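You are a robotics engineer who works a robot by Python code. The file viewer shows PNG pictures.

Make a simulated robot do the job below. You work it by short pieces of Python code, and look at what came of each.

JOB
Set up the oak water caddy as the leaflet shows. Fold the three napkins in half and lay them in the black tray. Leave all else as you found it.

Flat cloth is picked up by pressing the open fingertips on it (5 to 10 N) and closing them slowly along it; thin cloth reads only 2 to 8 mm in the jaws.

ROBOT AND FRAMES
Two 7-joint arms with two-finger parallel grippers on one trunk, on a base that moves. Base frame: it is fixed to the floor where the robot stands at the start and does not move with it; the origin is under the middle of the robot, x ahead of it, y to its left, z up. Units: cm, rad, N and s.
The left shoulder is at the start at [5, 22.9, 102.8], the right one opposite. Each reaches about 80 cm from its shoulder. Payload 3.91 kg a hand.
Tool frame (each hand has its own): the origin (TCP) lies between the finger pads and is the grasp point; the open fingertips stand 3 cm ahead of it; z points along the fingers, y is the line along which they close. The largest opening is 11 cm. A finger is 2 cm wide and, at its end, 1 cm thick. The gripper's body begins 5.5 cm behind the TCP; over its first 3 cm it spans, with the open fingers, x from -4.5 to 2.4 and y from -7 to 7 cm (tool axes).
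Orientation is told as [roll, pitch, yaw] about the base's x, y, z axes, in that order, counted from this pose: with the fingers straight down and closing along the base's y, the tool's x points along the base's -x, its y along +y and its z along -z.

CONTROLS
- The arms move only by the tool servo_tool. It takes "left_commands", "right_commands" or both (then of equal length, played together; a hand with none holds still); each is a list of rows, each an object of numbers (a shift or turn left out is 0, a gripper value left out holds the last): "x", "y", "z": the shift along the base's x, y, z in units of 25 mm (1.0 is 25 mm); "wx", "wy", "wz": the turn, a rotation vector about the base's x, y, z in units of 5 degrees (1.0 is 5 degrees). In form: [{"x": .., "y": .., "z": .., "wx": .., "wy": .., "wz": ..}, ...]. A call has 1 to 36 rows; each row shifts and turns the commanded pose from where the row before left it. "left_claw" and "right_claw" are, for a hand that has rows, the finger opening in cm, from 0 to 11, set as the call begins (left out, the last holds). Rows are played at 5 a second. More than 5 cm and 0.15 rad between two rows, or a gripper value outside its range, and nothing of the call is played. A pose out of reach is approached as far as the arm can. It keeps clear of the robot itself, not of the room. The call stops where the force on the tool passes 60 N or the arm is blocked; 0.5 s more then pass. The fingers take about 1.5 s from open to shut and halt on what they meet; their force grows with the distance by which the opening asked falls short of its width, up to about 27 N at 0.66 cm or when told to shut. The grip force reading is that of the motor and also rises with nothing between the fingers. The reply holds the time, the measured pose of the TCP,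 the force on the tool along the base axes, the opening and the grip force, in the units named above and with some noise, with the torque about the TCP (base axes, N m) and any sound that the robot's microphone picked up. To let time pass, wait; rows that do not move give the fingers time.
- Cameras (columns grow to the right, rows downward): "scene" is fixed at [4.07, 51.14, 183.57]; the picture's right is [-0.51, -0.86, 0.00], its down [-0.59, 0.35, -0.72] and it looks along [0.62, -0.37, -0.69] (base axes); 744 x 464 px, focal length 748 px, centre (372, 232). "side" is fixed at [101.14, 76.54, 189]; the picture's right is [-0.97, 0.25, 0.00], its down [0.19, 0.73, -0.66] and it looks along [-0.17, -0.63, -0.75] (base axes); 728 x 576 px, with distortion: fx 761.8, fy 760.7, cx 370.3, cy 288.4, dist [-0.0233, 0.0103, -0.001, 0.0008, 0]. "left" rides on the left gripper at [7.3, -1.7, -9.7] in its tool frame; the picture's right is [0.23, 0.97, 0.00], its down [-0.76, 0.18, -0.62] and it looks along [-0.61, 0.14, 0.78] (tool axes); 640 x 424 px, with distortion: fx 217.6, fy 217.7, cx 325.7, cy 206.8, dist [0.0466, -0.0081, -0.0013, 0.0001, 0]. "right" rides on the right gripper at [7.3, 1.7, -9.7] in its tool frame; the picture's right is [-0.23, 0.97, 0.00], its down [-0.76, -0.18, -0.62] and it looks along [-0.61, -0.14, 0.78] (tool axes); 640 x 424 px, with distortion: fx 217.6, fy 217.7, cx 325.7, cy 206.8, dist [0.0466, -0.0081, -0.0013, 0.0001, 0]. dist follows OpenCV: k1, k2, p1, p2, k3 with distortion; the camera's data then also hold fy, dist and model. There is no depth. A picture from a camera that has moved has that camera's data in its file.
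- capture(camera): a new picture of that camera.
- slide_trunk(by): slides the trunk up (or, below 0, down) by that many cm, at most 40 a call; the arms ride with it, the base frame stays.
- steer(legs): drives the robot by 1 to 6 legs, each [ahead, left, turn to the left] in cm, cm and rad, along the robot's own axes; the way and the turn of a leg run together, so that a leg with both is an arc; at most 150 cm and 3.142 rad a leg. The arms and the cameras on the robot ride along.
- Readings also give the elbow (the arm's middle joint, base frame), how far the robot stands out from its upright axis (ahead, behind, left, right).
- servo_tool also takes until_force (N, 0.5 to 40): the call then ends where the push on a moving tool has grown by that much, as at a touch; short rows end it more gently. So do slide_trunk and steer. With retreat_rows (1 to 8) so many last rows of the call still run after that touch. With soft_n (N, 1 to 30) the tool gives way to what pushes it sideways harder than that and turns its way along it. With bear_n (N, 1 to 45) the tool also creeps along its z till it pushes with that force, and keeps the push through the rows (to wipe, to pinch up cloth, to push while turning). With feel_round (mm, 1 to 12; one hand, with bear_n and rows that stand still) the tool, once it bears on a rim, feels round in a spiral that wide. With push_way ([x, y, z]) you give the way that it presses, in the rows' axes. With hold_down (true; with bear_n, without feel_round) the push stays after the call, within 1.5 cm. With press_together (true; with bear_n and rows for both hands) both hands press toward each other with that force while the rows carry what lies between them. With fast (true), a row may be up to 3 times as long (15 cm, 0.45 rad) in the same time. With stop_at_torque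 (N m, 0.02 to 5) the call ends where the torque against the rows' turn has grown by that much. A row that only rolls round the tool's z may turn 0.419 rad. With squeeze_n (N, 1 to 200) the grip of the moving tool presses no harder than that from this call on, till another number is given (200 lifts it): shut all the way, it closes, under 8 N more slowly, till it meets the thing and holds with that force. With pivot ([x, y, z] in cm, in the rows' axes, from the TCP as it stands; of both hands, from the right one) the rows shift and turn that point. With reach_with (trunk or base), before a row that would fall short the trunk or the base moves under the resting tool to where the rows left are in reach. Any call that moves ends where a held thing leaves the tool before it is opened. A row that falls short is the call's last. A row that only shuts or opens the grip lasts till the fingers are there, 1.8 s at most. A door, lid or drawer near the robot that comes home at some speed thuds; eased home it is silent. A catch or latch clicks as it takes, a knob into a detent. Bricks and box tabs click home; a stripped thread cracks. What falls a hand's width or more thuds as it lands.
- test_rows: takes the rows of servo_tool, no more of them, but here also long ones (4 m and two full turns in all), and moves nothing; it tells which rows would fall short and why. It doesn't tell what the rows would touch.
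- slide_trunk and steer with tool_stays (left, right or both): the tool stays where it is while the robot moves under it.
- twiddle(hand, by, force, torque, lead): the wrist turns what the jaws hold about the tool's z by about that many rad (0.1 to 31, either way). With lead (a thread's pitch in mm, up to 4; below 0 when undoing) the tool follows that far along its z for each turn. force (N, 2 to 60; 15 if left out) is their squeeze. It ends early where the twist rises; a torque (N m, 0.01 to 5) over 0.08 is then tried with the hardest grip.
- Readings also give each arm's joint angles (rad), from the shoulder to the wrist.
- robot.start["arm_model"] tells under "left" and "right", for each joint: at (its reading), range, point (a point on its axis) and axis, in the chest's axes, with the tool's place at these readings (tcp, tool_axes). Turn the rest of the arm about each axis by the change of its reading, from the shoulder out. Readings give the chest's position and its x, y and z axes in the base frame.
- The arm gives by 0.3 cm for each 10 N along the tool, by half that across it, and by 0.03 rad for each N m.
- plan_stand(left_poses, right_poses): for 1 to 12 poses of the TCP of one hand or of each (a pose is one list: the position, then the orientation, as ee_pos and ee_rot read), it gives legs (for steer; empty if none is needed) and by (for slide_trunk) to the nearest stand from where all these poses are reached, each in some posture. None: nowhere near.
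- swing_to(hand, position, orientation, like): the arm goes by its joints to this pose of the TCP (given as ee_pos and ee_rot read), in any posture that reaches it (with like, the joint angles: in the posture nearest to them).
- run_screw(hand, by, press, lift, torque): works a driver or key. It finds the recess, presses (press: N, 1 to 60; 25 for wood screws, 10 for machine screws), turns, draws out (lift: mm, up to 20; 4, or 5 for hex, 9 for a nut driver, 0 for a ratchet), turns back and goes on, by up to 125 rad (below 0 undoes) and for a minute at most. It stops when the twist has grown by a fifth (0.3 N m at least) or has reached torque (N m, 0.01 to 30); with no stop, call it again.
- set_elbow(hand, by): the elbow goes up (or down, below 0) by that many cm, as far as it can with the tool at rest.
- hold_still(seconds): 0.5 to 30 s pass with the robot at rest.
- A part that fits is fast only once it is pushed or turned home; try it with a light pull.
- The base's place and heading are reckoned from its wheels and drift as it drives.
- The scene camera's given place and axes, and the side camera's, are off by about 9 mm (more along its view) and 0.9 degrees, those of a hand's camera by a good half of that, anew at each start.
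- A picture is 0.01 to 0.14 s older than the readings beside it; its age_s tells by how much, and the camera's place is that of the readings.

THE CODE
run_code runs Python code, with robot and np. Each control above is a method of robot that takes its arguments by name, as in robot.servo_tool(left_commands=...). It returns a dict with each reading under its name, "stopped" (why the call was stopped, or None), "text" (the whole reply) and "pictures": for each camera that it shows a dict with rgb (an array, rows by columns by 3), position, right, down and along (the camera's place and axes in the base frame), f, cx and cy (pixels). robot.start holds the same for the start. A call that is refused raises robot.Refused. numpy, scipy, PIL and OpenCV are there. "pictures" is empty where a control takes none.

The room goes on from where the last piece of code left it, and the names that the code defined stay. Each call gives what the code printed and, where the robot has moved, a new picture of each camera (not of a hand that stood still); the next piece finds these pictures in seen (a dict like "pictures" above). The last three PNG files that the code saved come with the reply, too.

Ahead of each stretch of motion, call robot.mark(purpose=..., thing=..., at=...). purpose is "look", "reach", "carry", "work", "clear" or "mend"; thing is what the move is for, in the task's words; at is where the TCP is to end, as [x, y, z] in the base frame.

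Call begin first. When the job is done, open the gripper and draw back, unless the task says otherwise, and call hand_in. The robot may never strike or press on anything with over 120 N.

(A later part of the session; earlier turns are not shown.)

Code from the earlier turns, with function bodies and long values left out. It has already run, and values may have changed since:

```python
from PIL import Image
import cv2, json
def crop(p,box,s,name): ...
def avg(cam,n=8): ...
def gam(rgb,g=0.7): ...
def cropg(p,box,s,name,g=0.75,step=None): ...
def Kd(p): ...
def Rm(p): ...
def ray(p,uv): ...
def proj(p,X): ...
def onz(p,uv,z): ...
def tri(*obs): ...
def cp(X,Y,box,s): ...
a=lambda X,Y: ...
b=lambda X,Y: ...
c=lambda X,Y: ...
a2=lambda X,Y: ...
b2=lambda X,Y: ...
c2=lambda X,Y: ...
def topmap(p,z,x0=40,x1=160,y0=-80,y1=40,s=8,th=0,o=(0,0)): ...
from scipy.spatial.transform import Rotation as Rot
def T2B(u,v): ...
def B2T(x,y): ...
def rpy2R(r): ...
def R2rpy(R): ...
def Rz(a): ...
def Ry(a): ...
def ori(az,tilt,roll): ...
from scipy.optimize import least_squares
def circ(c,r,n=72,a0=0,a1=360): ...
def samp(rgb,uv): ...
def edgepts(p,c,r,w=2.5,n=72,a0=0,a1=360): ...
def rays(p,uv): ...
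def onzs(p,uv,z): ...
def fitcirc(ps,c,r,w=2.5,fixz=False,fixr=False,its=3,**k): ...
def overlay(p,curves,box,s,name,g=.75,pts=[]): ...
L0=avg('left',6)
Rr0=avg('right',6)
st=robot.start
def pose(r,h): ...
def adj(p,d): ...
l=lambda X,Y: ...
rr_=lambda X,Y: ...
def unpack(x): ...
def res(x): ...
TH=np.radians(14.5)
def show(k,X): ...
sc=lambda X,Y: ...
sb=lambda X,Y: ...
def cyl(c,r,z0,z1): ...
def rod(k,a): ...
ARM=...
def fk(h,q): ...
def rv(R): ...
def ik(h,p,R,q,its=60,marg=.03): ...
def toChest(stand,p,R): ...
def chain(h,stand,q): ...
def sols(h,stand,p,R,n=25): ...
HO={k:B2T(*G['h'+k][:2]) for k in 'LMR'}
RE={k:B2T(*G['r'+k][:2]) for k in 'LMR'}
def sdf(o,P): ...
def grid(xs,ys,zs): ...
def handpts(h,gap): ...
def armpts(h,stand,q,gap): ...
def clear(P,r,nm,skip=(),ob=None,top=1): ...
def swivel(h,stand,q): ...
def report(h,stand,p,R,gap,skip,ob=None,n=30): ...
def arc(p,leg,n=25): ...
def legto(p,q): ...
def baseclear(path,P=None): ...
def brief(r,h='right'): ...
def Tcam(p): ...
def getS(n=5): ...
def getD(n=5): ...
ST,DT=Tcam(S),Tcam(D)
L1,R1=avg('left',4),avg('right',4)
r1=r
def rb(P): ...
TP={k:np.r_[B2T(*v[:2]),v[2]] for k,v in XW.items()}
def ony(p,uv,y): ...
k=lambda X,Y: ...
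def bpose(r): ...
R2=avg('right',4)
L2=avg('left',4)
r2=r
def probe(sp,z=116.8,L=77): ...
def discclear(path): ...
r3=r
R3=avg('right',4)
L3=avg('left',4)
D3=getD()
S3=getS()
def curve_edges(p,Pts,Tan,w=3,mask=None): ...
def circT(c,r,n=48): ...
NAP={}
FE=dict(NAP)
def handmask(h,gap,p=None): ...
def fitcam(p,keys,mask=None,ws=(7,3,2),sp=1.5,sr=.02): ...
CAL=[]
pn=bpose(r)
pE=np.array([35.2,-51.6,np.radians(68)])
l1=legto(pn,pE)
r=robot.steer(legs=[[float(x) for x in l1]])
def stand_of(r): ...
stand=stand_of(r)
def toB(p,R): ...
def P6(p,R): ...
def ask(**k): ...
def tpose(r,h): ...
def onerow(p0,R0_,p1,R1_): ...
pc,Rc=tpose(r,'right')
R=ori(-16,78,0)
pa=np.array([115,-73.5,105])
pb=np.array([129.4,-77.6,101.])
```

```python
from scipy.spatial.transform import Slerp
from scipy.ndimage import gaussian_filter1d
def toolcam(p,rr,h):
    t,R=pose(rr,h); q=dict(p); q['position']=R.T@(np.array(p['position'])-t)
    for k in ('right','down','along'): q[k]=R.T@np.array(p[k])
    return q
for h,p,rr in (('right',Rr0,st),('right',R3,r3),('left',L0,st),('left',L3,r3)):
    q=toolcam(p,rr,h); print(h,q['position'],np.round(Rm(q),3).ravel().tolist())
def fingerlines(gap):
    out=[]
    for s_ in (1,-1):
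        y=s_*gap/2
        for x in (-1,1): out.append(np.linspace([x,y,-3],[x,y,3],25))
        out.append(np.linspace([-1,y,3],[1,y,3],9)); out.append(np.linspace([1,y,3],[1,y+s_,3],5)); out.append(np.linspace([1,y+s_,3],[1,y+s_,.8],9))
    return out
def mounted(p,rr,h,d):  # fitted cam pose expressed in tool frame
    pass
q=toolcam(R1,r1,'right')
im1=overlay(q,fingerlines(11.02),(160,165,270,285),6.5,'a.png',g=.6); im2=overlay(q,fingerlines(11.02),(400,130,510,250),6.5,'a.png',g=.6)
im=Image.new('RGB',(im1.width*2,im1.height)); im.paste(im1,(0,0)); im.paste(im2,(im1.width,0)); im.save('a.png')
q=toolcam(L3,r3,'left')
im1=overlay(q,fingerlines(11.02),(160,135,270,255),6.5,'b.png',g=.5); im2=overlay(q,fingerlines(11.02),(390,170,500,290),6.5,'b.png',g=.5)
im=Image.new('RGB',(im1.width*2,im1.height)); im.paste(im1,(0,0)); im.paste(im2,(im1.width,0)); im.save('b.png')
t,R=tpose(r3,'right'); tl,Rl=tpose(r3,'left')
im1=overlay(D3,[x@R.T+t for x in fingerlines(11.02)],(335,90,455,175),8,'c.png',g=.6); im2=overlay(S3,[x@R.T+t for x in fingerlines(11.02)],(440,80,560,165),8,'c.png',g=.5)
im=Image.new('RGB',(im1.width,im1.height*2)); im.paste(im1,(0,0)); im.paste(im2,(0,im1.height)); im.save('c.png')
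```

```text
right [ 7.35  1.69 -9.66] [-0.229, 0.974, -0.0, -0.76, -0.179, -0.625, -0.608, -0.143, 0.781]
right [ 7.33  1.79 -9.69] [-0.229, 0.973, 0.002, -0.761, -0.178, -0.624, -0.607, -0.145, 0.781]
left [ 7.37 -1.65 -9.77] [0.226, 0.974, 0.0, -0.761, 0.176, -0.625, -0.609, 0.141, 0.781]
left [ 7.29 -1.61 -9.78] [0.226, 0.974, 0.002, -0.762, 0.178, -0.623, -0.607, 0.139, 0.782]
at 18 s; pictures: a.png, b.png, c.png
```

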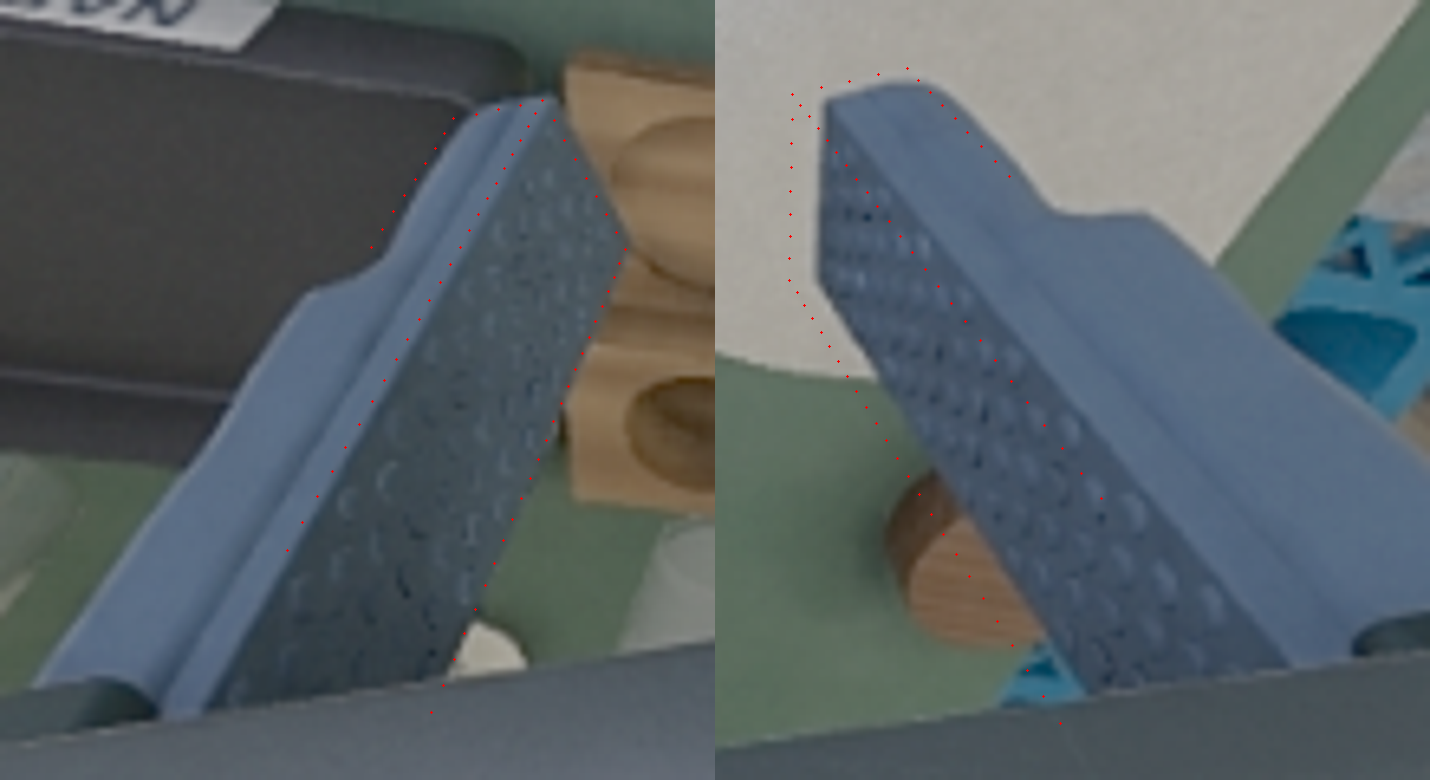

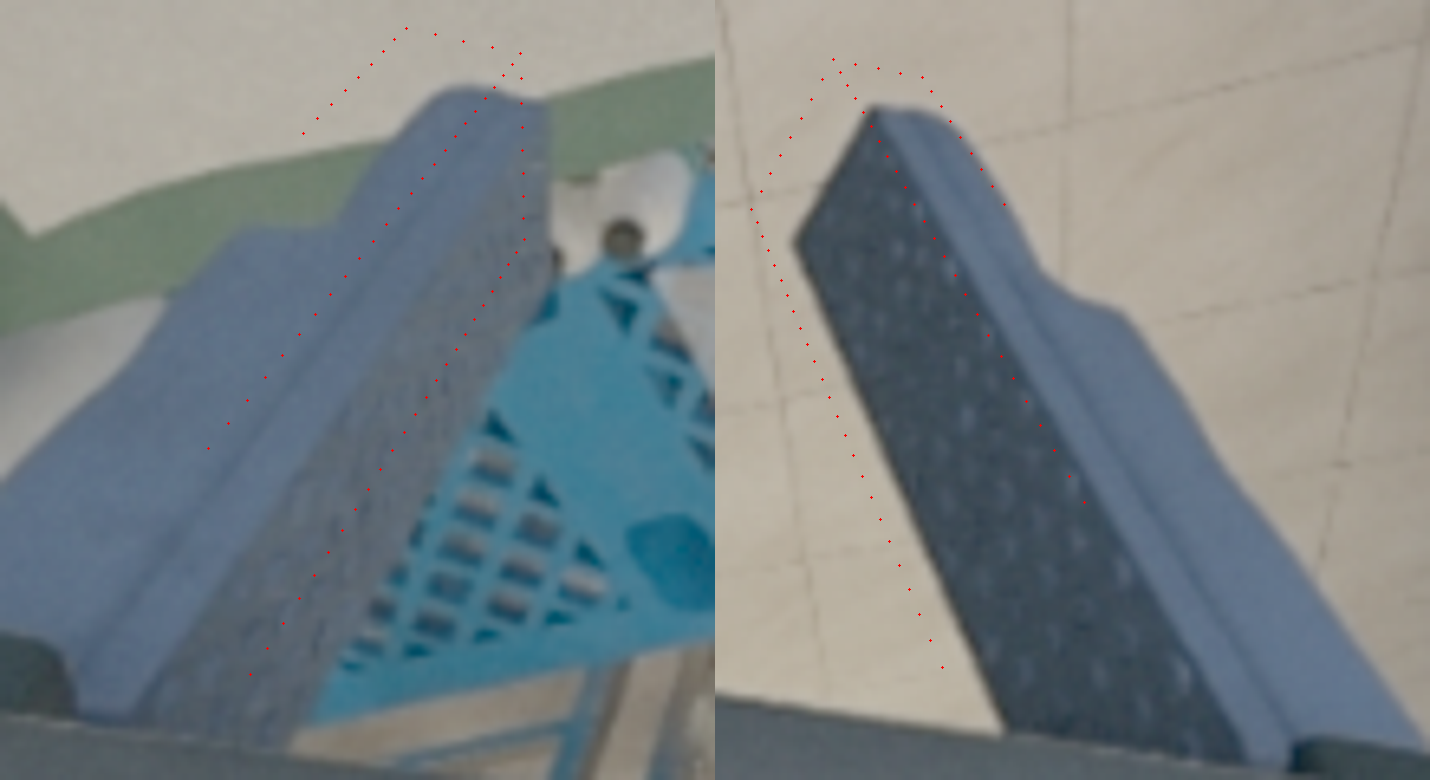

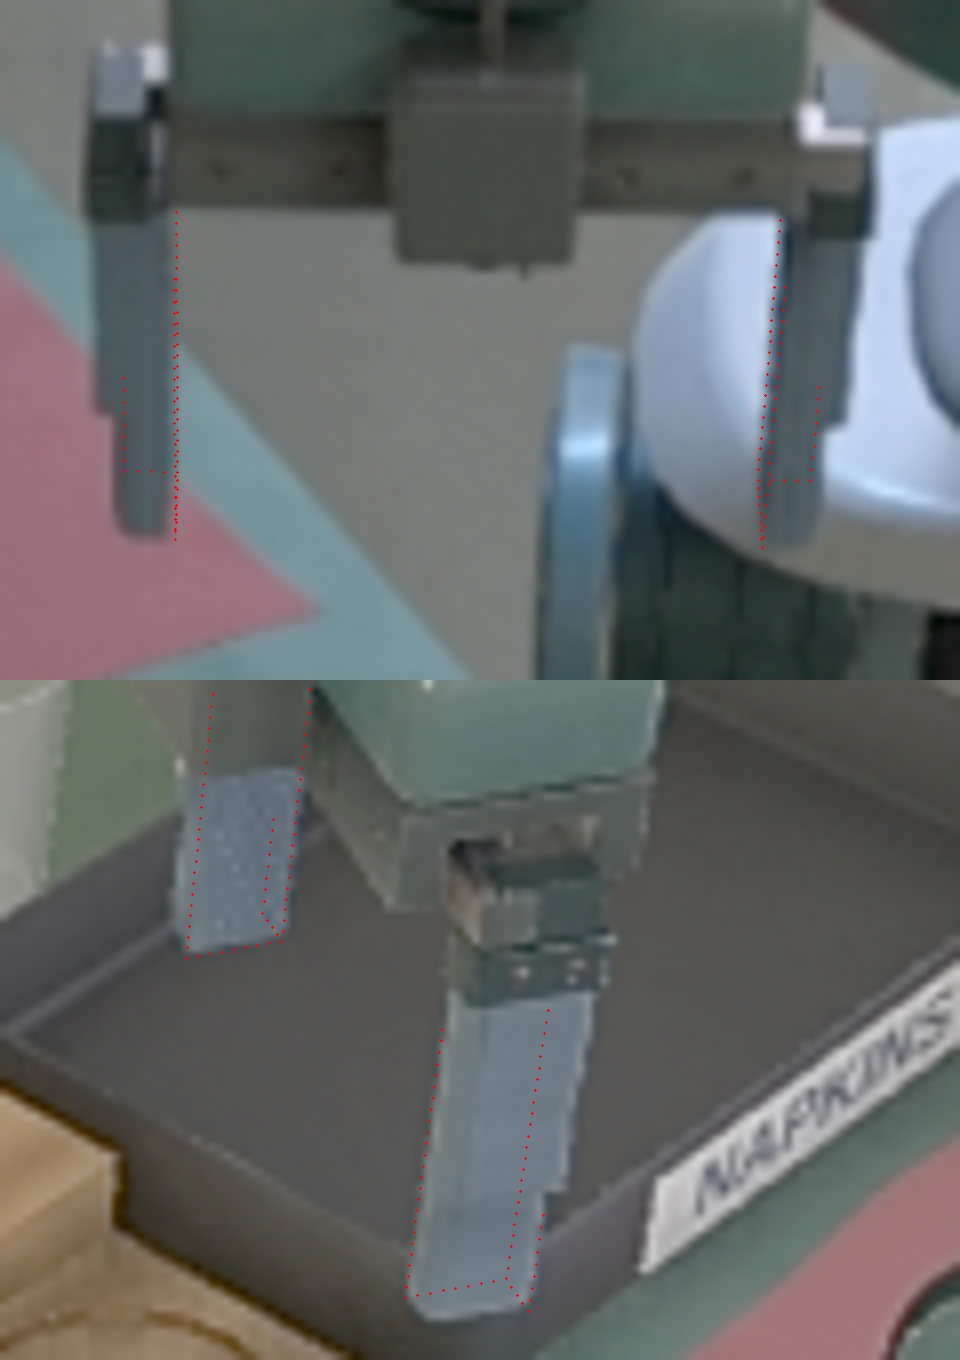

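```python
NOM={'right':toolcam(R3,r3,'right'),'left':toolcam(L3,r3,'left')}
for h,sy in (('right',1),('left',-1)):
    Rn=Rot.from_matrix(np.array([[-.228*sy,.974,0],[-.761,-.178*sy,-.624],[-.608,-.142*sy,.781]])).as_matrix()
    NOM[h]['position']=np.array([7.32,1.70*sy,-9.72]); NOM[h]['right'],NOM[h]['down'],NOM[h]['along']=Rn
def world(cam,t,R,rgb=None):
    q=dict(cam); q['position']=t+R@cam['position']
    for k in ('right','down','along'): q[k]=R@cam[k]
    if rgb is not None: q['rgb']=rgb
    return q
FC={'right':[(cp(556,96,(160,165),6.5),(1,-1)),(cp(628,240,(160,165),6.5),(-1,-1)),(cp(825-715,100,(400,130),6.5),(1,1)),(cp(817-715,276,(400,130),6.5),(-1,1))],
'left':[(cp(549,101,(160,135),6.5),(1,-1)),(cp(552,285,(160,135),6.5),(-1,-1)),(cp(874-715,103,(390,170),6.5),(1,1)),(cp(793-715,243,(390,170),6.5),(-1,1))]}
MO={}
for h in ('right','left'):
    cal=[c_ for c_ in CAL if c_[0]==h]
    def f(x):
        cam=adj(NOM[h],x[:6]); o=[x[:3]/.4,x[3:6]/.007,(x[6:9]-[1,5.6,3])/[.05,.1,.05]]
        for uv,(sx,sy) in FC[h]: o.append((proj(cam,[sx*x[6],sy*x[7],x[8]])[0]-uv)/.4)
        for i,(_,p,rr,(P,e,nn),_q) in enumerate(cal):
            d=x[9+6*i:15+6*i]; t,R=tpose(rr,h); w=world(cam,t+d[:3],Rot.from_rotvec(d[3:]).as_matrix()@R)
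            o+= [((proj(w,P)-e)*nn).sum(1)/.8,d/[.25,.25,.2,.003,.003,.006]]
        return np.concatenate(o)
    s=least_squares(f,np.r_[np.zeros(6),1,5.6,3,np.zeros(18)],loss='soft_l1',x_scale='jac'); MO[h]=adj(NOM[h],s.x[:6])
    print(h,s.x[:6]*[1,1,1,57.3,57.3,57.3],s.x[6:9],'\n',s.x[9:].reshape(3,6)*[1,1,1,57.3,57.3,57.3],s.fun[9:17]*.4)
def handcam(h,rr,n=3):
    p=avg(h,n); t,R=tpose(rr,h); return world(MO[h],t,R,p['rgb'])
def mkpath(wps,vmax=3.6,wmax=.12,rnd=1.2,ramp=3,n=None,acc=None):
    "wps: list of (p,R). Rounded corners, eased ends. Returns poses per row, first = start."
    P=np.array([w[0] for w in wps],float); Rs=Rot.from_matrix([w[1] for w in wps])
    d=np.maximum(np.linalg.norm(np.diff(P,axis=0),axis=1)/vmax,(Rs[1:]*Rs[:-1].inv()).magnitude()/wmax)+1e-6; s=np.r_[0,np.cumsum(d)]
    M=600; ss=np.linspace(0,s[-1],M); PP=np.c_[tuple(np.interp(ss,s,P[:,i]) for i in range(3))]; Q=Slerp(s,Rs)(ss).as_quat()
    for i in range(1,M):
        if Q[i]@Q[i-1]<0: Q[i]*=-1
    X=np.c_[PP,Q]; sg=min(rnd*M/s[-1]*.5,M/5)
    if sg>0: X=gaussian_filter1d(np.r_[2*X[0]-X[:0:-1],X,2*X[-1]-X[-2::-1]],sg,axis=0)[M-1:2*M-1]
    n=n or int(np.ceil(s[-1]+min(ramp,max(1,s[-1]*1.2)))); rp=min(ramp,n/2)
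    tt=np.linspace(0,n,n*20+1); v=np.minimum(1,np.minimum(tt,n-tt)/rp); c_=np.r_[0,np.cumsum((v[1:]+v[:-1])/2)]; fr=c_[::20]/c_[-1]*(M-1)
    Y=np.c_[tuple(np.interp(fr,np.arange(M),X[:,i]) for i in range(7))]
    return [(y[:3],Rot.from_quat(y[3:]).as_matrix()) for y in Y]
def rows(path): return [onerow(*a_,*b_) for a_,b_ in zip(path[:-1],path[1:])]
def sim(h,rr,path,gap,skip=(),held=None,verbose=True,q=None,stand=None):
    stand=stand or stand_of(rr); q=np.array(rr[h+'_joint angles'] if q is None else q); worst=[]; err=0
    for i,(p,R) in enumerate(path):
        q,e=ik(h,*toChest(stand,p,R),q); err=max(err,e); P,rad,nm=armpts(h,stand,q,gap)
        if held is not None: P=np.r_[P,p+held[0]@R.T]; rad=np.r_[rad,held[1]]; nm=nm+['held']*len(held[1])
        worst+=[(*c_,i) for c_ in clear(P,rad,nm,skip,top=4)]
    seen_={}
    for w in sorted(worst): seen_.setdefault(w[1],w)
    if verbose: print(len(path)-1,'rows; ik err %.3f'%err,'end q',q,'sw %d'%swivel(h,stand,q),'elbow',chain(h,stand,q)[2][3],list(seen_.values())[:4])
    return q
def test(h,path): print('test:',robot.test_rows(**{h+'_commands':rows(path)})['text'])
pc,Rc=tpose(r,'right')
for az in (-20,0,15):
    Rg=ori(az,16,0); pg=np.array([108.35,-79.2,106.8])-2.1*Rg[:,2]
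    path=mkpath([(pc,Rc),(np.array([95,-62,118]),ori((az+20)/2+10,12,0)),(pg+[-1,.3,6.5],Rg)]); q=sim('right',r,path,8); test('right',path)
    report('right',stand,pg,Rg,5,['B2'])
```

```text
right [ 0.02 -0.29  0.   -0.09  0.15 -0.59] [0.95 5.59 3.  ] 
 [[ 0.22  0.05  0.06 -0.02  0.08 -0.31]
 [ 0.12  0.01 -0.03  0.07  0.03 -0.22]
 [ 0.   -0.09 -0.01  0.07  0.03 -0.18]] [-0.22  0.36  0.4   0.12 -0.06 -0.27 -0.01 -0.16]
left [ 0.38 -0.46  0.16 -0.41 -0.31  0.24] [1.   5.65 2.99] 
 [[-0.01  0.16  0.03 -0.01 -0.05 -0.17]
 [-0.07  0.07  0.08  0.09 -0.02 -0.1 ]
 [-0.13 -0.02  0.01  0.01  0.12 -0.07]] [ 0.05  0.46 -0.1  -0.25  0.19 -0.44 -0.25  0.15]
21 rows; ik err 0.479 end q [ 2.94  1.7  -1.72  0.89 -2.72  1.98 -2.97] sw 158 elbow [ 82.12 -71.65 114.85] [(3.8, 'B2', 'finger', 19), (5.1, 'wall', 'body', 21), (11.0, 'B1', 'finger', 12), (14.7, 'B3', 'finger', 20)]
test: right hand would fall short: row 7, 8, 9, 10, 11, 12, 13, 14, 15, 16, 17, 18, 19, 20, 21 (row 7: joint 1, 6 at its end (1 is at the shoulder); short by 2.4 cm and 0.052 rad; another posture of the arm reaches the last pose; with reach_with the robot looks for a place from which the rows are in reach)
   sw -143 [1.   1.06 1.16 1.17 2.47 1.97 2.72] (4.8, 'wall', 'body')
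   sw  -90 [1.82 0.87 1.27 1.17 1.63 1.51 2.48] (4.8, 'wall', 'body')
   sw  -23 [2.73 0.78 1.6  1.17 0.52 0.95 2.79] (4.8, 'wall', 'body')
   sw   63 [ 0.78  2.18 -1.18  1.17  1.94 -1.23  0.49] (4.8, 'wall', 'body')
   sw  116 [ 1.75  1.98 -1.25  1.17  1.16 -1.74  0.48] (4.6, 'wall', 'elbow')
   sw  127 [-1.12  1.19  1.82  1.17 -2.16  1.84 -2.72] (4.8, 'wall', 'body')
   sw  127 [-1.12  1.19  1.81  1.17 -2.17  1.84 -2.72] (4.8, 'wall', 'body')
   sw  147 [ 2.53  1.92 -1.52  1.17  0.65 -1.98  0.28] (4.8, 'wall', 'body')
21 rows; ik err 0.474 end q [ 2.94  1.77 -1.83  1.07 -2.54  1.98 -2.97] sw 152 elbow [ 81.79 -71.76 112.55] [(2.7, 'B2', 'finger', 21), (10.0, 'wall', 'body', 21), (11.6, 'B1', 'finger', 12), (15.8, 'B3', 'finger', 19)]
test: right hand would fall short: row 7, 8, 9, 10, 11, 12, 13, 14, 15, 16, 17, 18, 19, 20, 21 (row 7: joint 1, 6 at its end (1 is at the shoulder); short by 2.4 cm and 0.035 rad; another posture of the arm reaches the last pose; with reach_with the robot looks for a place from which the rows are in reach)
   sw -120 [ 1.37  1.02  1.18  1.13 -0.97 -1.86 -0.91] (4.3, 'wall', 'body')
   sw -105 [ 1.62  0.97  1.21  1.13 -1.21 -1.73 -0.98] (4.3, 'wall', 'body')
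   sw  -74 [ 2.06  0.88  1.3   1.13 -1.66 -1.44 -1.02] (4.3, 'wall', 'body')
   sw  -31 [-0.5   2.33 -1.64  1.13 -2.35 -1.08 -0.84] (4.3, 'wall', 'body')
   sw  -15 [2.86 0.81 1.59 1.13 0.48 0.99 2.44] (4.3, 'wall', 'body')
   sw   -3 [-0.11  2.33 -1.49  1.13  0.22  0.95  2.58] (4.3, 'wall', 'body')
   sw   31 [ 0.36  2.27 -1.33  1.13 -0.51  0.99  2.97] (4.3, 'wall', 'body')
   sw   58 [ 0.75  2.2  -1.23  1.13  2.12 -1.18  0.04] (4.3, 'wall', 'body')
   sw  119 [ 1.81  1.99 -1.24  1.13  1.2  -1.74  0.09] (4.3, 'wall', 'body')
   sw  150 [ 2.54  1.93 -1.46  1.13  0.7  -1.97 -0.08] (4.3, 'wall', 'body')
21 rows; ik err 0.471 end q [ 1.36  2.03 -0.69  1.15 -1.77  1.83 -2.97] sw 121 elbow [ 73.98 -80.62 120.94] [(2.9, 'wall', 'elbow', 17), (9.2, 'B2', 'finger', 18), (12.0, 'B1', 'finger', 13), (16.1, 'tray', 'elbow', 16)]
test: right hand would fall short: row 7, 8, 9, 10, 11, 12, 13, 14, 15, 16, 17, 18, 19, 20, 21 (row 7: joint 1, 6 at its end (1 is at the shoulder); short by 2.4 cm and 0.035 rad; another posture of the arm reaches the last pose; with reach_with the robot looks for a place from which the rows are in reach)
   sw -130 [ 1.21  1.1   1.18  1.08 -0.75 -1.97 -1.08] (3.2, 'wall', 'body')
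   sw  -67 [ 2.19  0.91  1.31  1.08 -1.74 -1.45 -1.26] (3.2, 'wall', 'body')
   sw  -36 [2.6  0.86 1.45 1.08 0.92 1.2  1.99] (3.2, 'wall', 'body')
   sw  -24 [ 2.76  0.85  1.51  1.08 -2.44 -1.12 -1.07] (3.2, 'wall', 'body')
   sw   59 [ 0.77  2.18 -1.24  1.08  2.2  -1.21 -0.29] (3.2, 'wall', 'body')
   sw  131 [-1.11  1.19  1.88  1.08  1.08 -1.83 -0.24] (3.2, 'wall', 'body')
   sw  144 [ 2.32  1.93 -1.35  1.08  0.88 -1.92 -0.31] (3.2, 'wall', 'body')
at 18 s; pictures: scene, side
```

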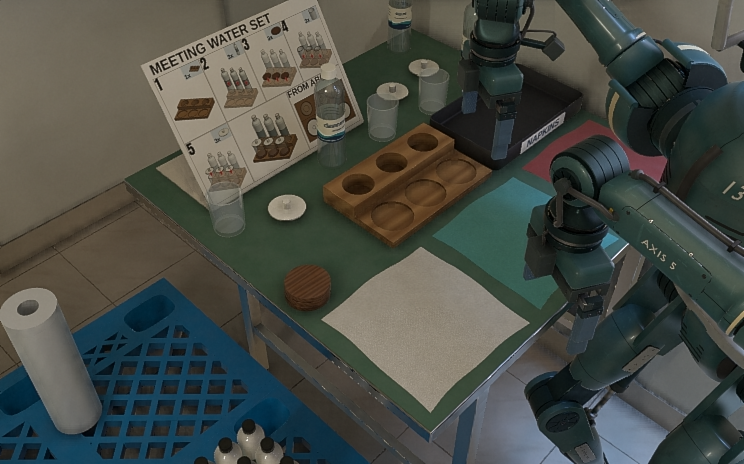

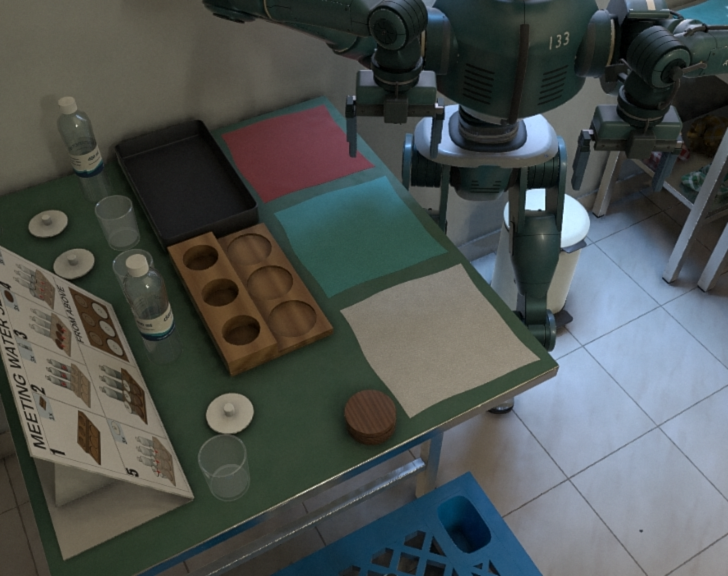

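```python
def track(h,stand,q,path,gap,skip=(),held=None,skip0=()):
    lim=ARM[h]['lim']; err=0; mg=9; sp=0; cl=(99,); Q=[]
    for i,(p,R) in enumerate(path):
        qn,e=ik(h,*toChest(stand,p,R),q,25); err=max(err,e)
        if i: sp=max(sp,np.abs(qn-q).max())
        q=qn; Q.append(q); mg=min(mg,np.minimum(q-lim[:,0],lim[:,1]-q).min())
        if err>.01: return None
        P,rad,nm=armpts(h,stand,q,gap); m=np.array([n in('upper','elbow','fore','wrist') for n in nm])
        cl=min(cl,clear(P[m],rad[m],[n for n,k_ in zip(nm,m) if k_],skip))
    return dict(mg=mg,sp=sp,cl=cl,Q=np.array(Q))
def starts(h,stand,path,gap,skip=(),n=70,top=8,qref=None):
    out=[]
    for q in sols(h,stand,*path[0],n):
        if any(np.abs(q-o['Q'][0]).max()<.15 for o in out): continue
        t=track(h,stand,q,path[::2]+[path[-1]],gap,skip)
        if t: out.append(t)
    out.sort(key=lambda t:-(min(t['mg'],.35)*10+min(t['cl'][0],7)*.5-t['sp']*2))
    for t in out[:top]: print(' mg %.2f sp %.2f'%(t['mg'],t['sp']),t['cl'],'sw %d>%d'%(swivel(h,stand,t['Q'][0]),swivel(h,stand,t['Q'][-1])),t['Q'][0],t['Q'][-1])
    return out
def capgrip(xy,ztop,R): return np.array([xy[0],xy[1],ztop-1.05])-2.05*R[:,2]
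up=lambda z:np.array([0,0,z])
for az1,az2 in ((-15,0),(-15,20)):
    Rg=ori(az1,16,0); pg=capgrip((108.35,-79.2),107.9,Rg); Rp=ori(az2,16,0); pp=capgrip(HO['R'],108.9,Rp)
    path=mkpath([(pg+up(6),Rg),(pg,Rg)])+mkpath([(pg,Rg),(pg+[-.5,0,7],Rg),(np.array([96,-70,116.5]),ori((az1+az2)/2,16,0)),(pp+up(6),Rp),(pp,Rp)])
    print(az1,az2); o=starts('right',stand,path,5,['B2'])
```

```text
-15 0
 mg 0.32 sp 0.30 (7.5, 'wall', 'wrist') sw -80>-93 [2.1  0.86 1.13 1.06 1.46 1.54 2.45] [ 1.7  -0.08  1.3   1.91  1.56  1.59  2.35]
 mg 0.30 sp 0.30 (7.5, 'wall', 'wrist') sw -73>-85 [ 2.19  0.83  1.18  1.06 -1.79 -1.47 -0.68] [ 1.8  -0.1   1.39  1.91 -1.66 -1.48 -0.79]
 mg 0.29 sp 0.30 (7.5, 'wall', 'wrist') sw -70>-82 [2.23 0.82 1.2  1.06 1.3  1.44 2.47] [ 1.85 -0.11  1.44  1.91  1.45  1.43  2.36]
 mg 0.28 sp 0.30 (7.5, 'wall', 'wrist') sw -53>-63 [2.43 0.77 1.31 1.06 1.03 1.3  2.53] [ 2.12 -0.12  1.66  1.91  1.24  1.16  2.42]
 mg 0.28 sp 0.30 (7.5, 'wall', 'wrist') sw -57>-68 [ 2.38  0.78  1.28  1.06 -2.04 -1.34 -0.63] [ 2.05 -0.12  1.61  1.91 -1.85 -1.23 -0.74]
 mg 0.15 sp 0.30 (7.5, 'wall', 'wrist') sw -93>-106 [1.95 0.9  1.06 1.06 1.65 1.65 2.45] [ 1.52 -0.02  1.16  1.91  1.69  1.79  2.36]
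 mg 0.03 sp 0.30 (7.5, 'wall', 'wrist') sw -13>-22 [ 2.9   0.73  1.6   1.06 -2.82 -1.08 -0.32] [ 2.66  0.07  2.12  1.91 -2.59 -0.7  -0.26]
 mg 0.03 sp 0.30 (7.5, 'wall', 'wrist') sw -115>-115 [ 1.68  1.01  0.96  1.06 -1.16 -1.84 -0.65] [ 1.42  0.03  1.07  1.91 -1.37 -1.9  -0.76]
-15 20
 mg 0.35 sp 0.30 (7.5, 'wall', 'wrist') sw -78>-86 [2.13 0.85 1.14 1.06 1.43 1.52 2.45] [ 1.8  -0.05  1.38  1.91  1.54  1.58  1.96]
 mg 0.36 sp 0.30 (7.5, 'wall', 'wrist') sw -43>-43 [ 2.55  0.75  1.38  1.06 -2.27 -1.23 -0.56] [ 2.4  -0.02  1.86  1.91 -2.08 -0.98 -1.01]
 mg 0.12 sp 0.30 (7.5, 'wall', 'wrist') sw -93>-102 [ 1.96  0.9   1.06  1.06 -1.5  -1.65 -0.69] [ 1.58  0.01  1.2   1.91 -1.43 -1.81 -1.16]
 mg 0.11 sp 0.30 (7.5, 'wall', 'wrist') sw -93>-103 [1.95 0.91 1.06 1.06 1.65 1.65 2.45] [1.57 0.02 1.19 1.91 1.72 1.83 1.98]
 mg 0.03 sp 0.30 (7.5, 'wall', 'wrist') sw -14>-15 [2.88 0.73 1.59 1.06 0.34 1.08 2.81] [2.74 0.14 2.13 1.91 0.54 0.7  2.5 ]
 mg 0.03 sp 0.30 (7.5, 'wall', 'wrist') sw -129>-108 [1.48 1.08 0.91 1.06 2.21 1.95 2.56] [1.5  0.05 1.14 1.91 1.77 1.9  1.99]
 mg 0.03 sp 0.33 (7.5, 'wall', 'wrist') sw -132>-108 [ 1.44  1.1   0.9   1.06 -0.88 -1.97 -0.56] [ 1.5   0.05  1.14  1.91 -1.37 -1.9  -1.15]
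 mg 0.24 sp 0.30 (0.9, 'wall', 'elbow') sw 89>87 [ 1.    2.09 -0.92  1.06 -1.51  1.56 -2.76] [ 0.95  1.94 -0.77  1.91 -1.49  1.5  -2.37]
at 18 s; pictures: none, as the robot has not moved
```

```python
def manifold(h,stand,p,R,q,step=.12,n=40):
    pc,Rc=toChest(stand,p,R); q,e=ik(h,pc,Rc,q,150); out=[]
    if e>2e-3: return out
    out=[q]
    for sg in (1,-1):
        qq=q.copy(); prev=None
        for i in range(n):
            t,Rt,Ps,As=fk(h,qq); J=np.r_[np.cross(As,t-Ps).T/30,As.T]; nv=np.linalg.svd(J)[2][-1]
            nv=nv*(sg*np.sign(nv[np.abs(nv).argmax()]) if prev is None else np.sign(nv@prev)); prev=nv
            qn,e=ik(h,pc,Rc,np.clip(qq+step*nv,ARM[h]['lim'][:,0]+.03,ARM[h]['lim'][:,1]-.03),20)
            if e>2e-3 or np.linalg.norm(qn-qq)<step*.5: break
            qq=qn; out.append(qq)
    return sorted(out,key=lambda q:swivel(h,stand,q))
def scan(h,stand,path,gap,seed,skip=(),every=2,rngsw=(-100,110)):
    out=[]
    for q in manifold(h,stand,*path[0],seed)[::every]:
        if not rngsw[0]<swivel(h,stand,q)<rngsw[1]: continue
        t=track(h,stand,q,path[::2]+[path[-1]],gap,skip)
        if t: out.append(t); print(' mg %.2f sp %.2f'%(t['mg'],t['sp']),t['cl'],'sw %d>%d'%(swivel(h,stand,t['Q'][0]),swivel(h,stand,t['Q'][-1])),t['Q'][0],t['Q'][-1])
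    return out
for az1,az2,roll,seed in ((10,20,0,[.78,2.18,-1.2,1.1,-1.1,1.2,-2.6]),(-15,10,0,[.78,2.18,-1.2,1.1,2,-1.2,.4]),(-15,0,180,[.78,2.18,-1.2,1.1,-1.1,1.2,.4])):
    Rg=ori(az1,16,roll); pg=capgrip((108.35,-79.2),107.9,Rg); Rp=ori(az2,16,roll); pp=capgrip(HO['R'],108.9,Rp)
    path=mkpath([(pg+up(6),Rg),(pg,Rg)])+mkpath([(pg,Rg),(pg+[-1,1,8],Rg),(np.array([99,-68,119.5]),ori((az1+az2)/2,16,roll)),(pp+up(6),Rp),(pp,Rp)])
    print(az1,az2,roll); o=scan('right',stand,path,5,seed,['B2'])
```

```text
10 20 0
-15 10 0
 mg 0.03 sp 0.46 (7.5, 'wall', 'wrist') sw 18>43 [ 0.13  2.37 -1.31  1.06  2.83 -1.08  0.  ] [ 0.24  2.42 -0.62  1.91  2.12 -0.94  0.78]
 mg 0.03 sp 0.47 (7.5, 'wall', 'wrist') sw 25>43 [ 0.21  2.35 -1.27  1.06  2.7  -1.1   0.07] [ 0.24  2.42 -0.62  1.91  2.12 -0.94  0.78]
 mg 0.05 sp 0.35 (7.3, 'wall', 'elbow') sw 34>46 [ 0.32  2.33 -1.2   1.06  2.52 -1.15  0.15] [ 0.28  2.39 -0.61  1.91  2.08 -0.98  0.8 ]
 mg 0.03 sp 0.25 (7.5, 'wall', 'wrist') sw 44>43 [ 0.44  2.29 -1.14  1.06  2.34 -1.2   0.22] [ 0.24  2.42 -0.62  1.91  2.12 -0.94  0.78]
 mg 0.03 sp 0.25 (7.2, 'wall', 'elbow') sw 54>44 [ 0.56  2.25 -1.08  1.06  2.17 -1.27  0.28] [ 0.25  2.42 -0.61  1.91  2.11 -0.95  0.78]
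 mg 0.13 sp 0.25 (5.5, 'wall', 'elbow') sw 64>57 [ 0.69  2.21 -1.03  1.06  2.01 -1.35  0.33] [ 0.4   2.27 -0.59  1.91  1.93 -1.12  0.88]
 mg 0.21 sp 0.25 (3.9, 'wall', 'elbow') sw 75>70 [ 0.82  2.16 -0.98  1.06  1.84 -1.44  0.36] [ 0.58  2.11 -0.59  1.91  1.78 -1.3   0.94]
 mg 0.31 sp 0.25 (2.9, 'wall', 'elbow') sw 85>82 [ 0.96  2.11 -0.93  1.06  1.69 -1.53  0.38] [ 0.8   1.97 -0.67  1.91  1.66 -1.47  0.96]
 mg 0.22 sp 0.25 (2.7, 'wall', 'elbow') sw 96>90 [ 1.1   2.05 -0.91  1.06  1.53 -1.63  0.38] [ 1.02  1.89 -0.79  1.91  1.58 -1.59  0.97]
 mg 0.09 sp 0.25 (3.1, 'wall', 'elbow') sw 106>96 [ 1.26  2.   -0.89  1.06  1.38 -1.72  0.37] [ 1.24  1.83 -0.94  1.91  1.52 -1.68  0.97]
-15 0 180
 mg 0.03 sp 0.86 (7.5, 'wall', 'wrist') sw -17>41 [-0.29  2.41 -1.57  1.06  0.39  1.09 -0.35] [ 0.19  2.44 -0.59  1.91 -1.03  0.96  0.97]
 mg 0.03 sp 0.72 (7.5, 'wall', 'wrist') sw -7>41 [-0.18  2.41 -1.5   1.06  0.21  1.07 -0.26] [ 0.2   2.44 -0.59  1.91 -1.03  0.96  0.97]
 mg 0.03 sp 0.49 (7.5, 'wall', 'wrist') sw 1>41 [-0.07  2.4  -1.43  1.06  0.03  1.06 -0.17] [ 0.19  2.44 -0.59  1.91 -1.03  0.96  0.97]
 mg 0.03 sp 0.42 (7.5, 'wall', 'wrist') sw 10>41 [ 0.04  2.38 -1.37  1.06 -0.16  1.06 -0.08] [ 0.2   2.44 -0.59  1.91 -1.03  0.96  0.97]
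 mg 0.03 sp 0.47 (7.5, 'wall', 'wrist') sw 19>41 [ 0.14  2.37 -1.3   1.06 -0.34  1.08  0.02] [ 0.19  2.44 -0.59  1.91 -1.03  0.96  0.97]
 mg 0.03 sp 0.42 (7.5, 'wall', 'wrist') sw 28>41 [ 0.25  2.34 -1.24  1.06 -0.52  1.12  0.1 ] [ 0.2   2.44 -0.59  1.91 -1.03  0.96  0.97]
 mg 0.04 sp 0.29 (7.5, 'wall', 'wrist') sw 38>42 [ 0.37  2.31 -1.18  1.06 -0.69  1.17  0.18] [ 0.21  2.43 -0.58  1.91 -1.05  0.97  0.98]
 mg 0.03 sp 0.25 (7.5, 'wall', 'wrist') sw 48>41 [ 0.49  2.28 -1.12  1.06 -0.87  1.23  0.25] [ 0.2   2.44 -0.59  1.91 -1.03  0.96  0.97]
 mg 0.06 sp 0.25 (6.6, 'wall', 'elbow') sw 58>44 [ 0.61  2.24 -1.06  1.06 -1.04  1.3   0.3 ] [ 0.23  2.4  -0.57  1.91 -1.08  1.    1.  ]
 mg 0.15 sp 0.25 (5.1, 'wall', 'elbow') sw 69>59 [ 0.74  2.19 -1.    1.06 -1.2   1.39  0.34] [ 0.38  2.23 -0.54  1.91 -1.26  1.19  1.09]
 mg 0.25 sp 0.25 (3.6, 'wall', 'elbow') sw 79>73 [ 0.87  2.14 -0.96  1.06 -1.36  1.48  0.37] [ 0.58  2.06 -0.55  1.91 -1.42  1.39  1.14]
 mg 0.29 sp 0.25 (2.9, 'wall', 'elbow') sw 89>85 [ 1.01  2.09 -0.92  1.06 -1.52  1.57  0.38] [ 0.82  1.92 -0.65  1.91 -1.54  1.57  1.16]
 mg 0.14 sp 0.25 (2.9, 'wall', 'elbow') sw 100>93 [ 1.16  2.03 -0.9   1.06 -1.67  1.66  0.38] [ 1.05  1.84 -0.79  1.91 -1.61  1.68  1.16]
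 mg 0.03 sp 0.25 (3.5, 'wall', 'elbow') sw 109>98 [ 1.32  1.98 -0.89  1.06 -1.82  1.75  0.37] [ 1.28  1.79 -0.96  1.91 -1.66  1.75  1.15]
at 18 s; pictures: none, as the robot has not moved
```

```python
Rg=ori(-28,16,0); pg=capgrip((108.35,-79.2),107.9,Rg); Rp=ori(-10,14,0); pp=capgrip(HO['R'],108.9,Rp)
ppre=pg+[-1.2,.6,5.5]
path=mkpath([(ppre,Rg),(pg,Rg)])+mkpath([(pg,Rg),(pg+[-1,1,8],Rg),(np.array([99,-68,119.5]),ori(-20,14,0)),(pp+up(6),Rp),(pp,Rp)])
o=scan('right',stand,path,5,[.74,2.19,-1,1.06,-1.2,1.39,-2.6],['B2'],rngsw=(40,100))
def swingcheck(h,rr,q1,gap,skip=(),held=None):
    stand=stand_of(rr); q0=np.array(rr[h+'_joint angles']); T=[];W=[]
    for s_ in np.linspace(0,1,21):
        q=q0+(q1-q0)*s_; t,R,Ps=chain(h,stand,q); T.append(t); W+=[(*c_,round(s_,2)) for c_ in clear(*armpts(h,stand,q,gap),skip,top=3)]
    T=np.array(T); a_=T[-1]-T[0]; f=np.clip((T-T[0])@a_/(a_@a_),0,1); dev=np.linalg.norm(T-T[0]-f[:,None]*a_,axis=1)
    s2={}
    for w in sorted(W): s2.setdefault(w[1],w)
    print('dev %.1f'%dev.max(),list(s2.values())[:4]); print(T[::4].tolist().__repr__()[:0],np.round(T[::4]).tolist())
for t in o: swingcheck('right',r,t['Q'][0],11)
```

```text
mg 0.03 sp 0.23 (8.7, 'wall', 'wrist') sw 40>40 [ 0.4   2.34 -1.15  1.16 -0.82  1.17 -2.64] [ 0.14  2.44 -0.56  1.87 -0.99  1.01 -2.02]
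 mg 0.03 sp 0.23 (8.2, 'wall', 'elbow') sw 50>39 [ 0.52  2.3  -1.1   1.16 -0.98  1.24 -2.57] [ 0.14  2.44 -0.56  1.87 -0.99  1.01 -2.02]
 mg 0.12 sp 0.23 (6.6, 'wall', 'elbow') sw 60>52 [ 0.65  2.25 -1.04  1.16 -1.15  1.33 -2.52] [ 0.26  2.3  -0.51  1.87 -1.16  1.16 -1.93]
 mg 0.21 sp 0.24 (5.1, 'wall', 'elbow') sw 71>66 [ 0.79  2.2  -1.    1.16 -1.3   1.42 -2.49] [ 0.41  2.13 -0.48  1.87 -1.32  1.35 -1.86]
 mg 0.31 sp 0.24 (3.9, 'wall', 'elbow') sw 81>80 [ 0.93  2.15 -0.97  1.16 -1.45  1.52 -2.47] [ 0.62  1.96 -0.52  1.87 -1.47  1.55 -1.82]
 mg 0.13 sp 0.24 (3.5, 'wall', 'elbow') sw 91>90 [ 1.08  2.09 -0.95  1.16 -1.6   1.62 -2.46] [ 0.85  1.84 -0.63  1.87 -1.57  1.69 -1.82]
dev 22.6 [(1.2, 'B2', 'body', np.float64(0.85)), (1.5, 'tray', 'finger', np.float64(0.65)), (2.1, 'cadH', 'finger', np.float64(0.6)), (3.9, 'GR', 'finger', np.float64(0.8))]
 [[69.0, -29.0, 119.0], [76.0, -28.0, 112.0], [86.0, -34.0, 103.0], [95.0, -48.0, 96.0], [102.0, -66.0, 99.0], [107.0, -78.0, 114.0]]
dev 21.6 [(1.5, 'B2', 'finger', np.float64(0.95)), (3.3, 'tray', 'finger', np.float64(0.65)), (3.8, 'cadH', 'finger', np.float64(0.65)), (4.0, 'GR', 'finger', np.float64(0.75))]
 [[69.0, -29.0, 119.0], [77.0, -28.0, 113.0], [87.0, -33.0, 105.0], [96.0, -47.0, 98.0], [103.0, -65.0, 100.0], [107.0, -78.0, 114.0]]
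dev 20.6 [(0.9, 'B2', 'finger', np.float64(0.95)), (3.5, 'GR', 'finger', np.float64(0.75)), (5.2, 'wall', 'finger', np.float64(1.0)), (5.6, 'tray', 'finger', np.float64(0.65))]
 [[69.0, -29.0, 119.0], [77.0, -28.0, 114.0], [87.0, -33.0, 107.0], [97.0, -46.0, 100.0], [104.0, -64.0, 102.0], [107.0, -78.0, 114.0]]
dev 19.6 [(0.4, 'B2', 'finger', np.float64(0.95)), (4.5, 'GR', 'finger', np.float64(0.75)), (5.2, 'wall', 'finger', np.float64(1.0)), (6.5, 'B1', 'body', np.float64(0.55))]
 [[69.0, -29.0, 119.0], [77.0, -28.0, 115.0], [88.0, -32.0, 109.0], [98.0, -45.0, 103.0], [105.0, -62.0, 103.0], [107.0, -78.0, 114.0]]
dev 18.8 [(0.2, 'B2', 'finger', np.float64(0.95)), (4.8, 'wall', 'elbow', np.float64(1.0)), (6.5, 'GR', 'finger', np.float64(0.75)), (6.8, 'B1', 'finger', np.float64(0.65))]
 [[69.0, -29.0, 119.0], [78.0, -28.0, 116.0], [89.0, -32.0, 111.0], [99.0, -44.0, 105.0], [105.0, -61.0, 105.0], [107.0, -78.0, 114.0]]
dev 18.1 [(0.7, 'B2', 'finger', np.float64(0.95)), (4.3, 'wall', 'elbow', np.float64(1.0)), (6.1, 'B1', 'finger', np.float64(0.65)), (8.9, 'GR', 'finger', np.float64(0.75))]
 [[69.0, -29.0, 119.0], [78.0, -28.0, 117.0], [89.0, -32.0, 113.0], [100.0, -43.0, 108.0], [106.0, -60.0, 107.0], [107.0, -78.0, 114.0]]
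at 18 s; pictures: none, as the robot has not moved
```

```python
def swingeval(h,stand,q0,q1,gap,skip=()):
    T=[];W=(99,)
    for s_ in np.linspace(0,1,13):
        q=q0+(q1-q0)*s_; T.append(chain(h,stand,q)[0]); W=min(W,clear(*armpts(h,stand,q,gap),skip))
    T=np.array(T); a_=T[-1]-T[0]; f=np.clip((T-T[0])@a_/(a_@a_),0,1); return np.linalg.norm(T-T[0]-f[:,None]*a_,axis=1).max(),T[:,2].min(),W
q0=np.array(r['right_joint angles']); res_=[]
for p in ([90,-52,112],[92,-58,108],[97,-62,112],[100,-68,116],[97,-62,120],[104,-73,120],[86,-48,106]):
  for az,tl in ((-5,10),(-20,15),(-25,30)):
    for q in manifold('right',stand,np.array(p,float),ori(az,tl,0),[.9,2,-.9,1.5,-1.5,1.5,-2.2])[::2]:
        if 55<swivel('right',stand,q)<100:
            dev,zm,W=swingeval('right',stand,q0,q,11); res_.append((round(dev,1),round(zm),W,p,az,tl,round(swivel('right',stand,q)),q))
res_.sort(key=lambda x:x[0])
seenp={}
for x in res_:
    if seenp.get(str(x[3]),0)<3 and x[6]<90: print(x); seenp[str(x[3])]=seenp.get(str(x[3]),0)+1
```

```text
(np.float64(5.7), 105, (7.3, 'wall', 'elbow'), [86, -48, 106], -5, 10, 85, array([ 0.99,  1.94, -0.82,  2.25, -1.46,  1.6 , -1.61]))
(np.float64(5.7), 105, (8.3, 'wall', 'elbow'), [86, -48, 106], -20, 15, 87, array([ 1.  ,  1.87, -0.81,  2.29, -1.56,  1.71, -1.28]))
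(np.float64(6.1), 105, (10.7, 'wall', 'elbow'), [86, -48, 106], -25, 30, 88, array([ 0.93,  1.76, -0.75,  2.4 , -1.8 ,  1.9 , -1.05]))
(np.float64(6.6), 109, (5.7, 'wall', 'elbow'), [90, -52, 112], -5, 10, 89, array([ 1.02,  2.02, -0.72,  2.07, -1.37,  1.71, -1.85]))
(np.float64(7.1), 109, (7.2, 'wall', 'elbow'), [90, -52, 112], -25, 30, 89, array([ 1.  ,  1.94, -0.68,  2.25, -1.71,  1.87, -1.34]))
(np.float64(7.3), 108, (5.8, 'wall', 'elbow'), [90, -52, 112], -5, 10, 81, array([ 0.86,  2.11, -0.66,  2.07, -1.3 ,  1.59, -1.88]))
(np.float64(8.3), 106, (2.5, 'wall', 'elbow'), [92, -58, 108], -5, 10, 87, array([ 1.2 ,  2.16, -1.04,  2.06, -1.45,  1.58, -2.05]))
(np.float64(8.3), 106, (2.7, 'wall', 'elbow'), [92, -58, 108], -20, 15, 88, array([ 1.24,  2.14, -1.05,  2.11, -1.56,  1.64, -1.73]))
(np.float64(8.9), 105, (2.8, 'wall', 'elbow'), [92, -58, 108], -25, 30, 86, array([ 1.23,  2.14, -1.07,  2.27, -1.82,  1.66, -1.5 ]))
(np.float64(10.3), 108, (3.1, 'wall', 'elbow'), [97, -62, 112], -20, 15, 89, array([ 1.14,  2.15, -0.94,  1.86, -1.52,  1.66, -1.96]))
(np.float64(10.4), 107, (3.2, 'wall', 'elbow'), [97, -62, 112], -5, 10, 87, array([ 1.09,  2.17, -0.93,  1.79, -1.39,  1.62, -2.28]))
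(np.float64(11.2), 106, (3.6, 'wall', 'elbow'), [97, -62, 112], -20, 15, 80, array([ 0.98,  2.22, -0.9 ,  1.86, -1.43,  1.53, -1.98]))
(np.float64(11.7), 110, (3.8, 'wall', 'elbow'), [97, -62, 120], -25, 30, 87, array([ 0.96,  2.22, -0.65,  1.91, -1.61,  1.7 , -1.84]))
(np.float64(11.9), 110, (4.6, 'wall', 'elbow'), [97, -62, 120], -20, 15, 83, array([ 0.85,  2.24, -0.62,  1.71, -1.33,  1.71, -2.05]))
(np.float64(12.1), 110, (4.7, 'wall', 'elbow'), [97, -62, 120], -5, 10, 81, array([ 0.8 ,  2.26, -0.64,  1.64, -1.21,  1.68, -2.37]))
(np.float64(13.6), 107, (3.4, 'wall', 'elbow'), [100, -68, 116], -20, 15, 83, array([ 0.97,  2.25, -0.86,  1.62, -1.4 ,  1.6 , -2.23]))
(np.float64(13.8), 107, (3.9, 'wall', 'elbow'), [100, -68, 116], -5, 10, 80, array([ 0.91,  2.26, -0.87,  1.54, -1.27,  1.59, -2.55]))
(np.float64(14.0), 107, (2.2, 'wall', 'elbow'), [100, -68, 116], -25, 30, 82, array([ 1.04,  2.31, -0.91,  1.84, -1.65,  1.49, -1.99]))
(np.float64(16.4), 109, (2.9, 'wall', 'elbow'), [104, -73, 120], -25, 30, 88, array([ 1.02,  2.25, -0.84,  1.54, -1.65,  1.53, -2.24]))
(np.float64(17.0), 107, (5.1, 'B2', 'finger'), [104, -73, 120], -20, 15, 82, array([ 0.82,  2.21, -0.76,  1.27, -1.37,  1.63, -2.48]))
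(np.float64(17.3), 107, (4.1, 'B2', 'finger'), [104, -73, 120], -5, 10, 80, array([ 0.75,  2.21, -0.76,  1.17, -1.24,  1.66, -2.81]))
at 18 s; pictures: none, as the robot has not moved
```

```python
def pick_sw(h,stand,p,R,seed,sw):
    M=manifold(h,stand,np.array(p,float),R,seed,step=.06,n=70); return min(M,key=lambda q:abs(swivel(h,stand,q)-sw))
def swing(h,p,R,q):
    x=P6(p,R); return robot.swing_to(hand=h,position=x[:3],orientation=x[3:],like=[float(a_) for a_ in q])
def mark(purpose,thing,p): robot.mark(purpose=purpose,thing=thing,at=[round(float(x),1) for x in Rz(TH)@np.array(p,float)])
def st_(r,h='right'):
    p,R=tpose(r,h); s_=stand_of(r); q=np.array(r[h+'_joint angles'])
    print(h,'stop:',r['stopped'],'| t',r['clock'],'| T',p,'z',np.round(R[:,2],3).tolist(),'gap',r[h+'_finger_gap'],'grip',r[h+'_grasp_force'],'F',Rz(-TH)@r[h+'_force'],'M',Rz(-TH)@r[h+'_ft_torque'],'\n   q',q,'sw %d'%swivel(h,s_,q),'elbow',np.r_[B2T(*r[h+'_elbow'][:2]),r[h+'_elbow'][2]],'stand',np.array(s_))
    ex=[x for x in r['text'].split('\n') if x.split(':')[0] not in robot.start and not x.startswith('stop')]
    if ex: print('  ',ex)
pv=np.array([91,-51,113.]); Rv=ori(-12,13,0); qv=pick_sw('right',stand,pv,Rv,[.9,2,-.7,2,-1.4,1.6,-1.7],75); print(qv); swingcheck('right',r,qv,11)
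path=mkpath([(pv,Rv),(np.array([102,-63,117]),ori(-22,14,0)),(pg+[-2,3,8],Rg),(ppre,Rg)]); sim('right',r,path,6,q=qv)
mark('reach','water bottle',pg)
r=swing('right',pv,Rv,qv); st_(r)
path=mkpath([tpose(r,'right'),(np.array([102,-63,117]),ori(-22,14,0)),(pg+[-2,3,8],Rg),(ppre,Rg)]); sim('right',r,path,6); test('right',path)
```

```text
[ 0.71  2.14 -0.54  2.04 -1.3   1.55 -1.75]
dev 7.9 [(6.8, 'wall', 'elbow', np.float64(0.9)), (16.1, 'cadH', 'finger', np.float64(0.7)), (16.1, 'tray', 'finger', np.float64(0.75)), (16.2, 'B1', 'finger', np.float64(1.0))]
 [[69.0, -29.0, 119.0], [72.0, -30.0, 115.0], [77.0, -33.0, 111.0], [83.0, -39.0, 109.0], [88.0, -46.0, 109.0], [91.0, -51.0, 113.0]]
13 rows; ik err 0.000 end q [ 0.88  2.17 -0.98  1.16 -1.41  1.49 -2.47] sw 78 elbow [ 72.55 -79.5  127.81] [(3.5, 'B2', 'finger', 13), (5.0, 'wall', 'elbow', 12), (18.0, 'B1', 'finger', 0), (18.6, 'B3', 'finger', 13)]
right stop: None | t 22.2 | T [ 91.02 -51.01 113.01] z [0.219, -0.044, -0.975] gap 11.02 grip 0.0 F [ 0.12 -0.34 -0.4 ] M [0.04 0.01 0.01] 
   q [ 0.71  2.14 -0.54  2.04 -1.3   1.55 -1.75] sw 76 elbow [ 73.89 -77.27 129.91] stand [ 32.87 -49.18  60.27 116.71]
13 rows; ik err 0.000 end q [ 0.88  2.17 -0.97  1.16 -1.41  1.49 -2.47] sw 78 elbow [ 72.56 -79.49 127.76] [(3.5, 'B2', 'finger', 13), (5.0, 'wall', 'elbow', 13), (18.0, 'B1', 'finger', 0), (18.6, 'B3', 'finger', 13)]
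test: every row is in reach
at 22 s; pictures: scene, right, side
```

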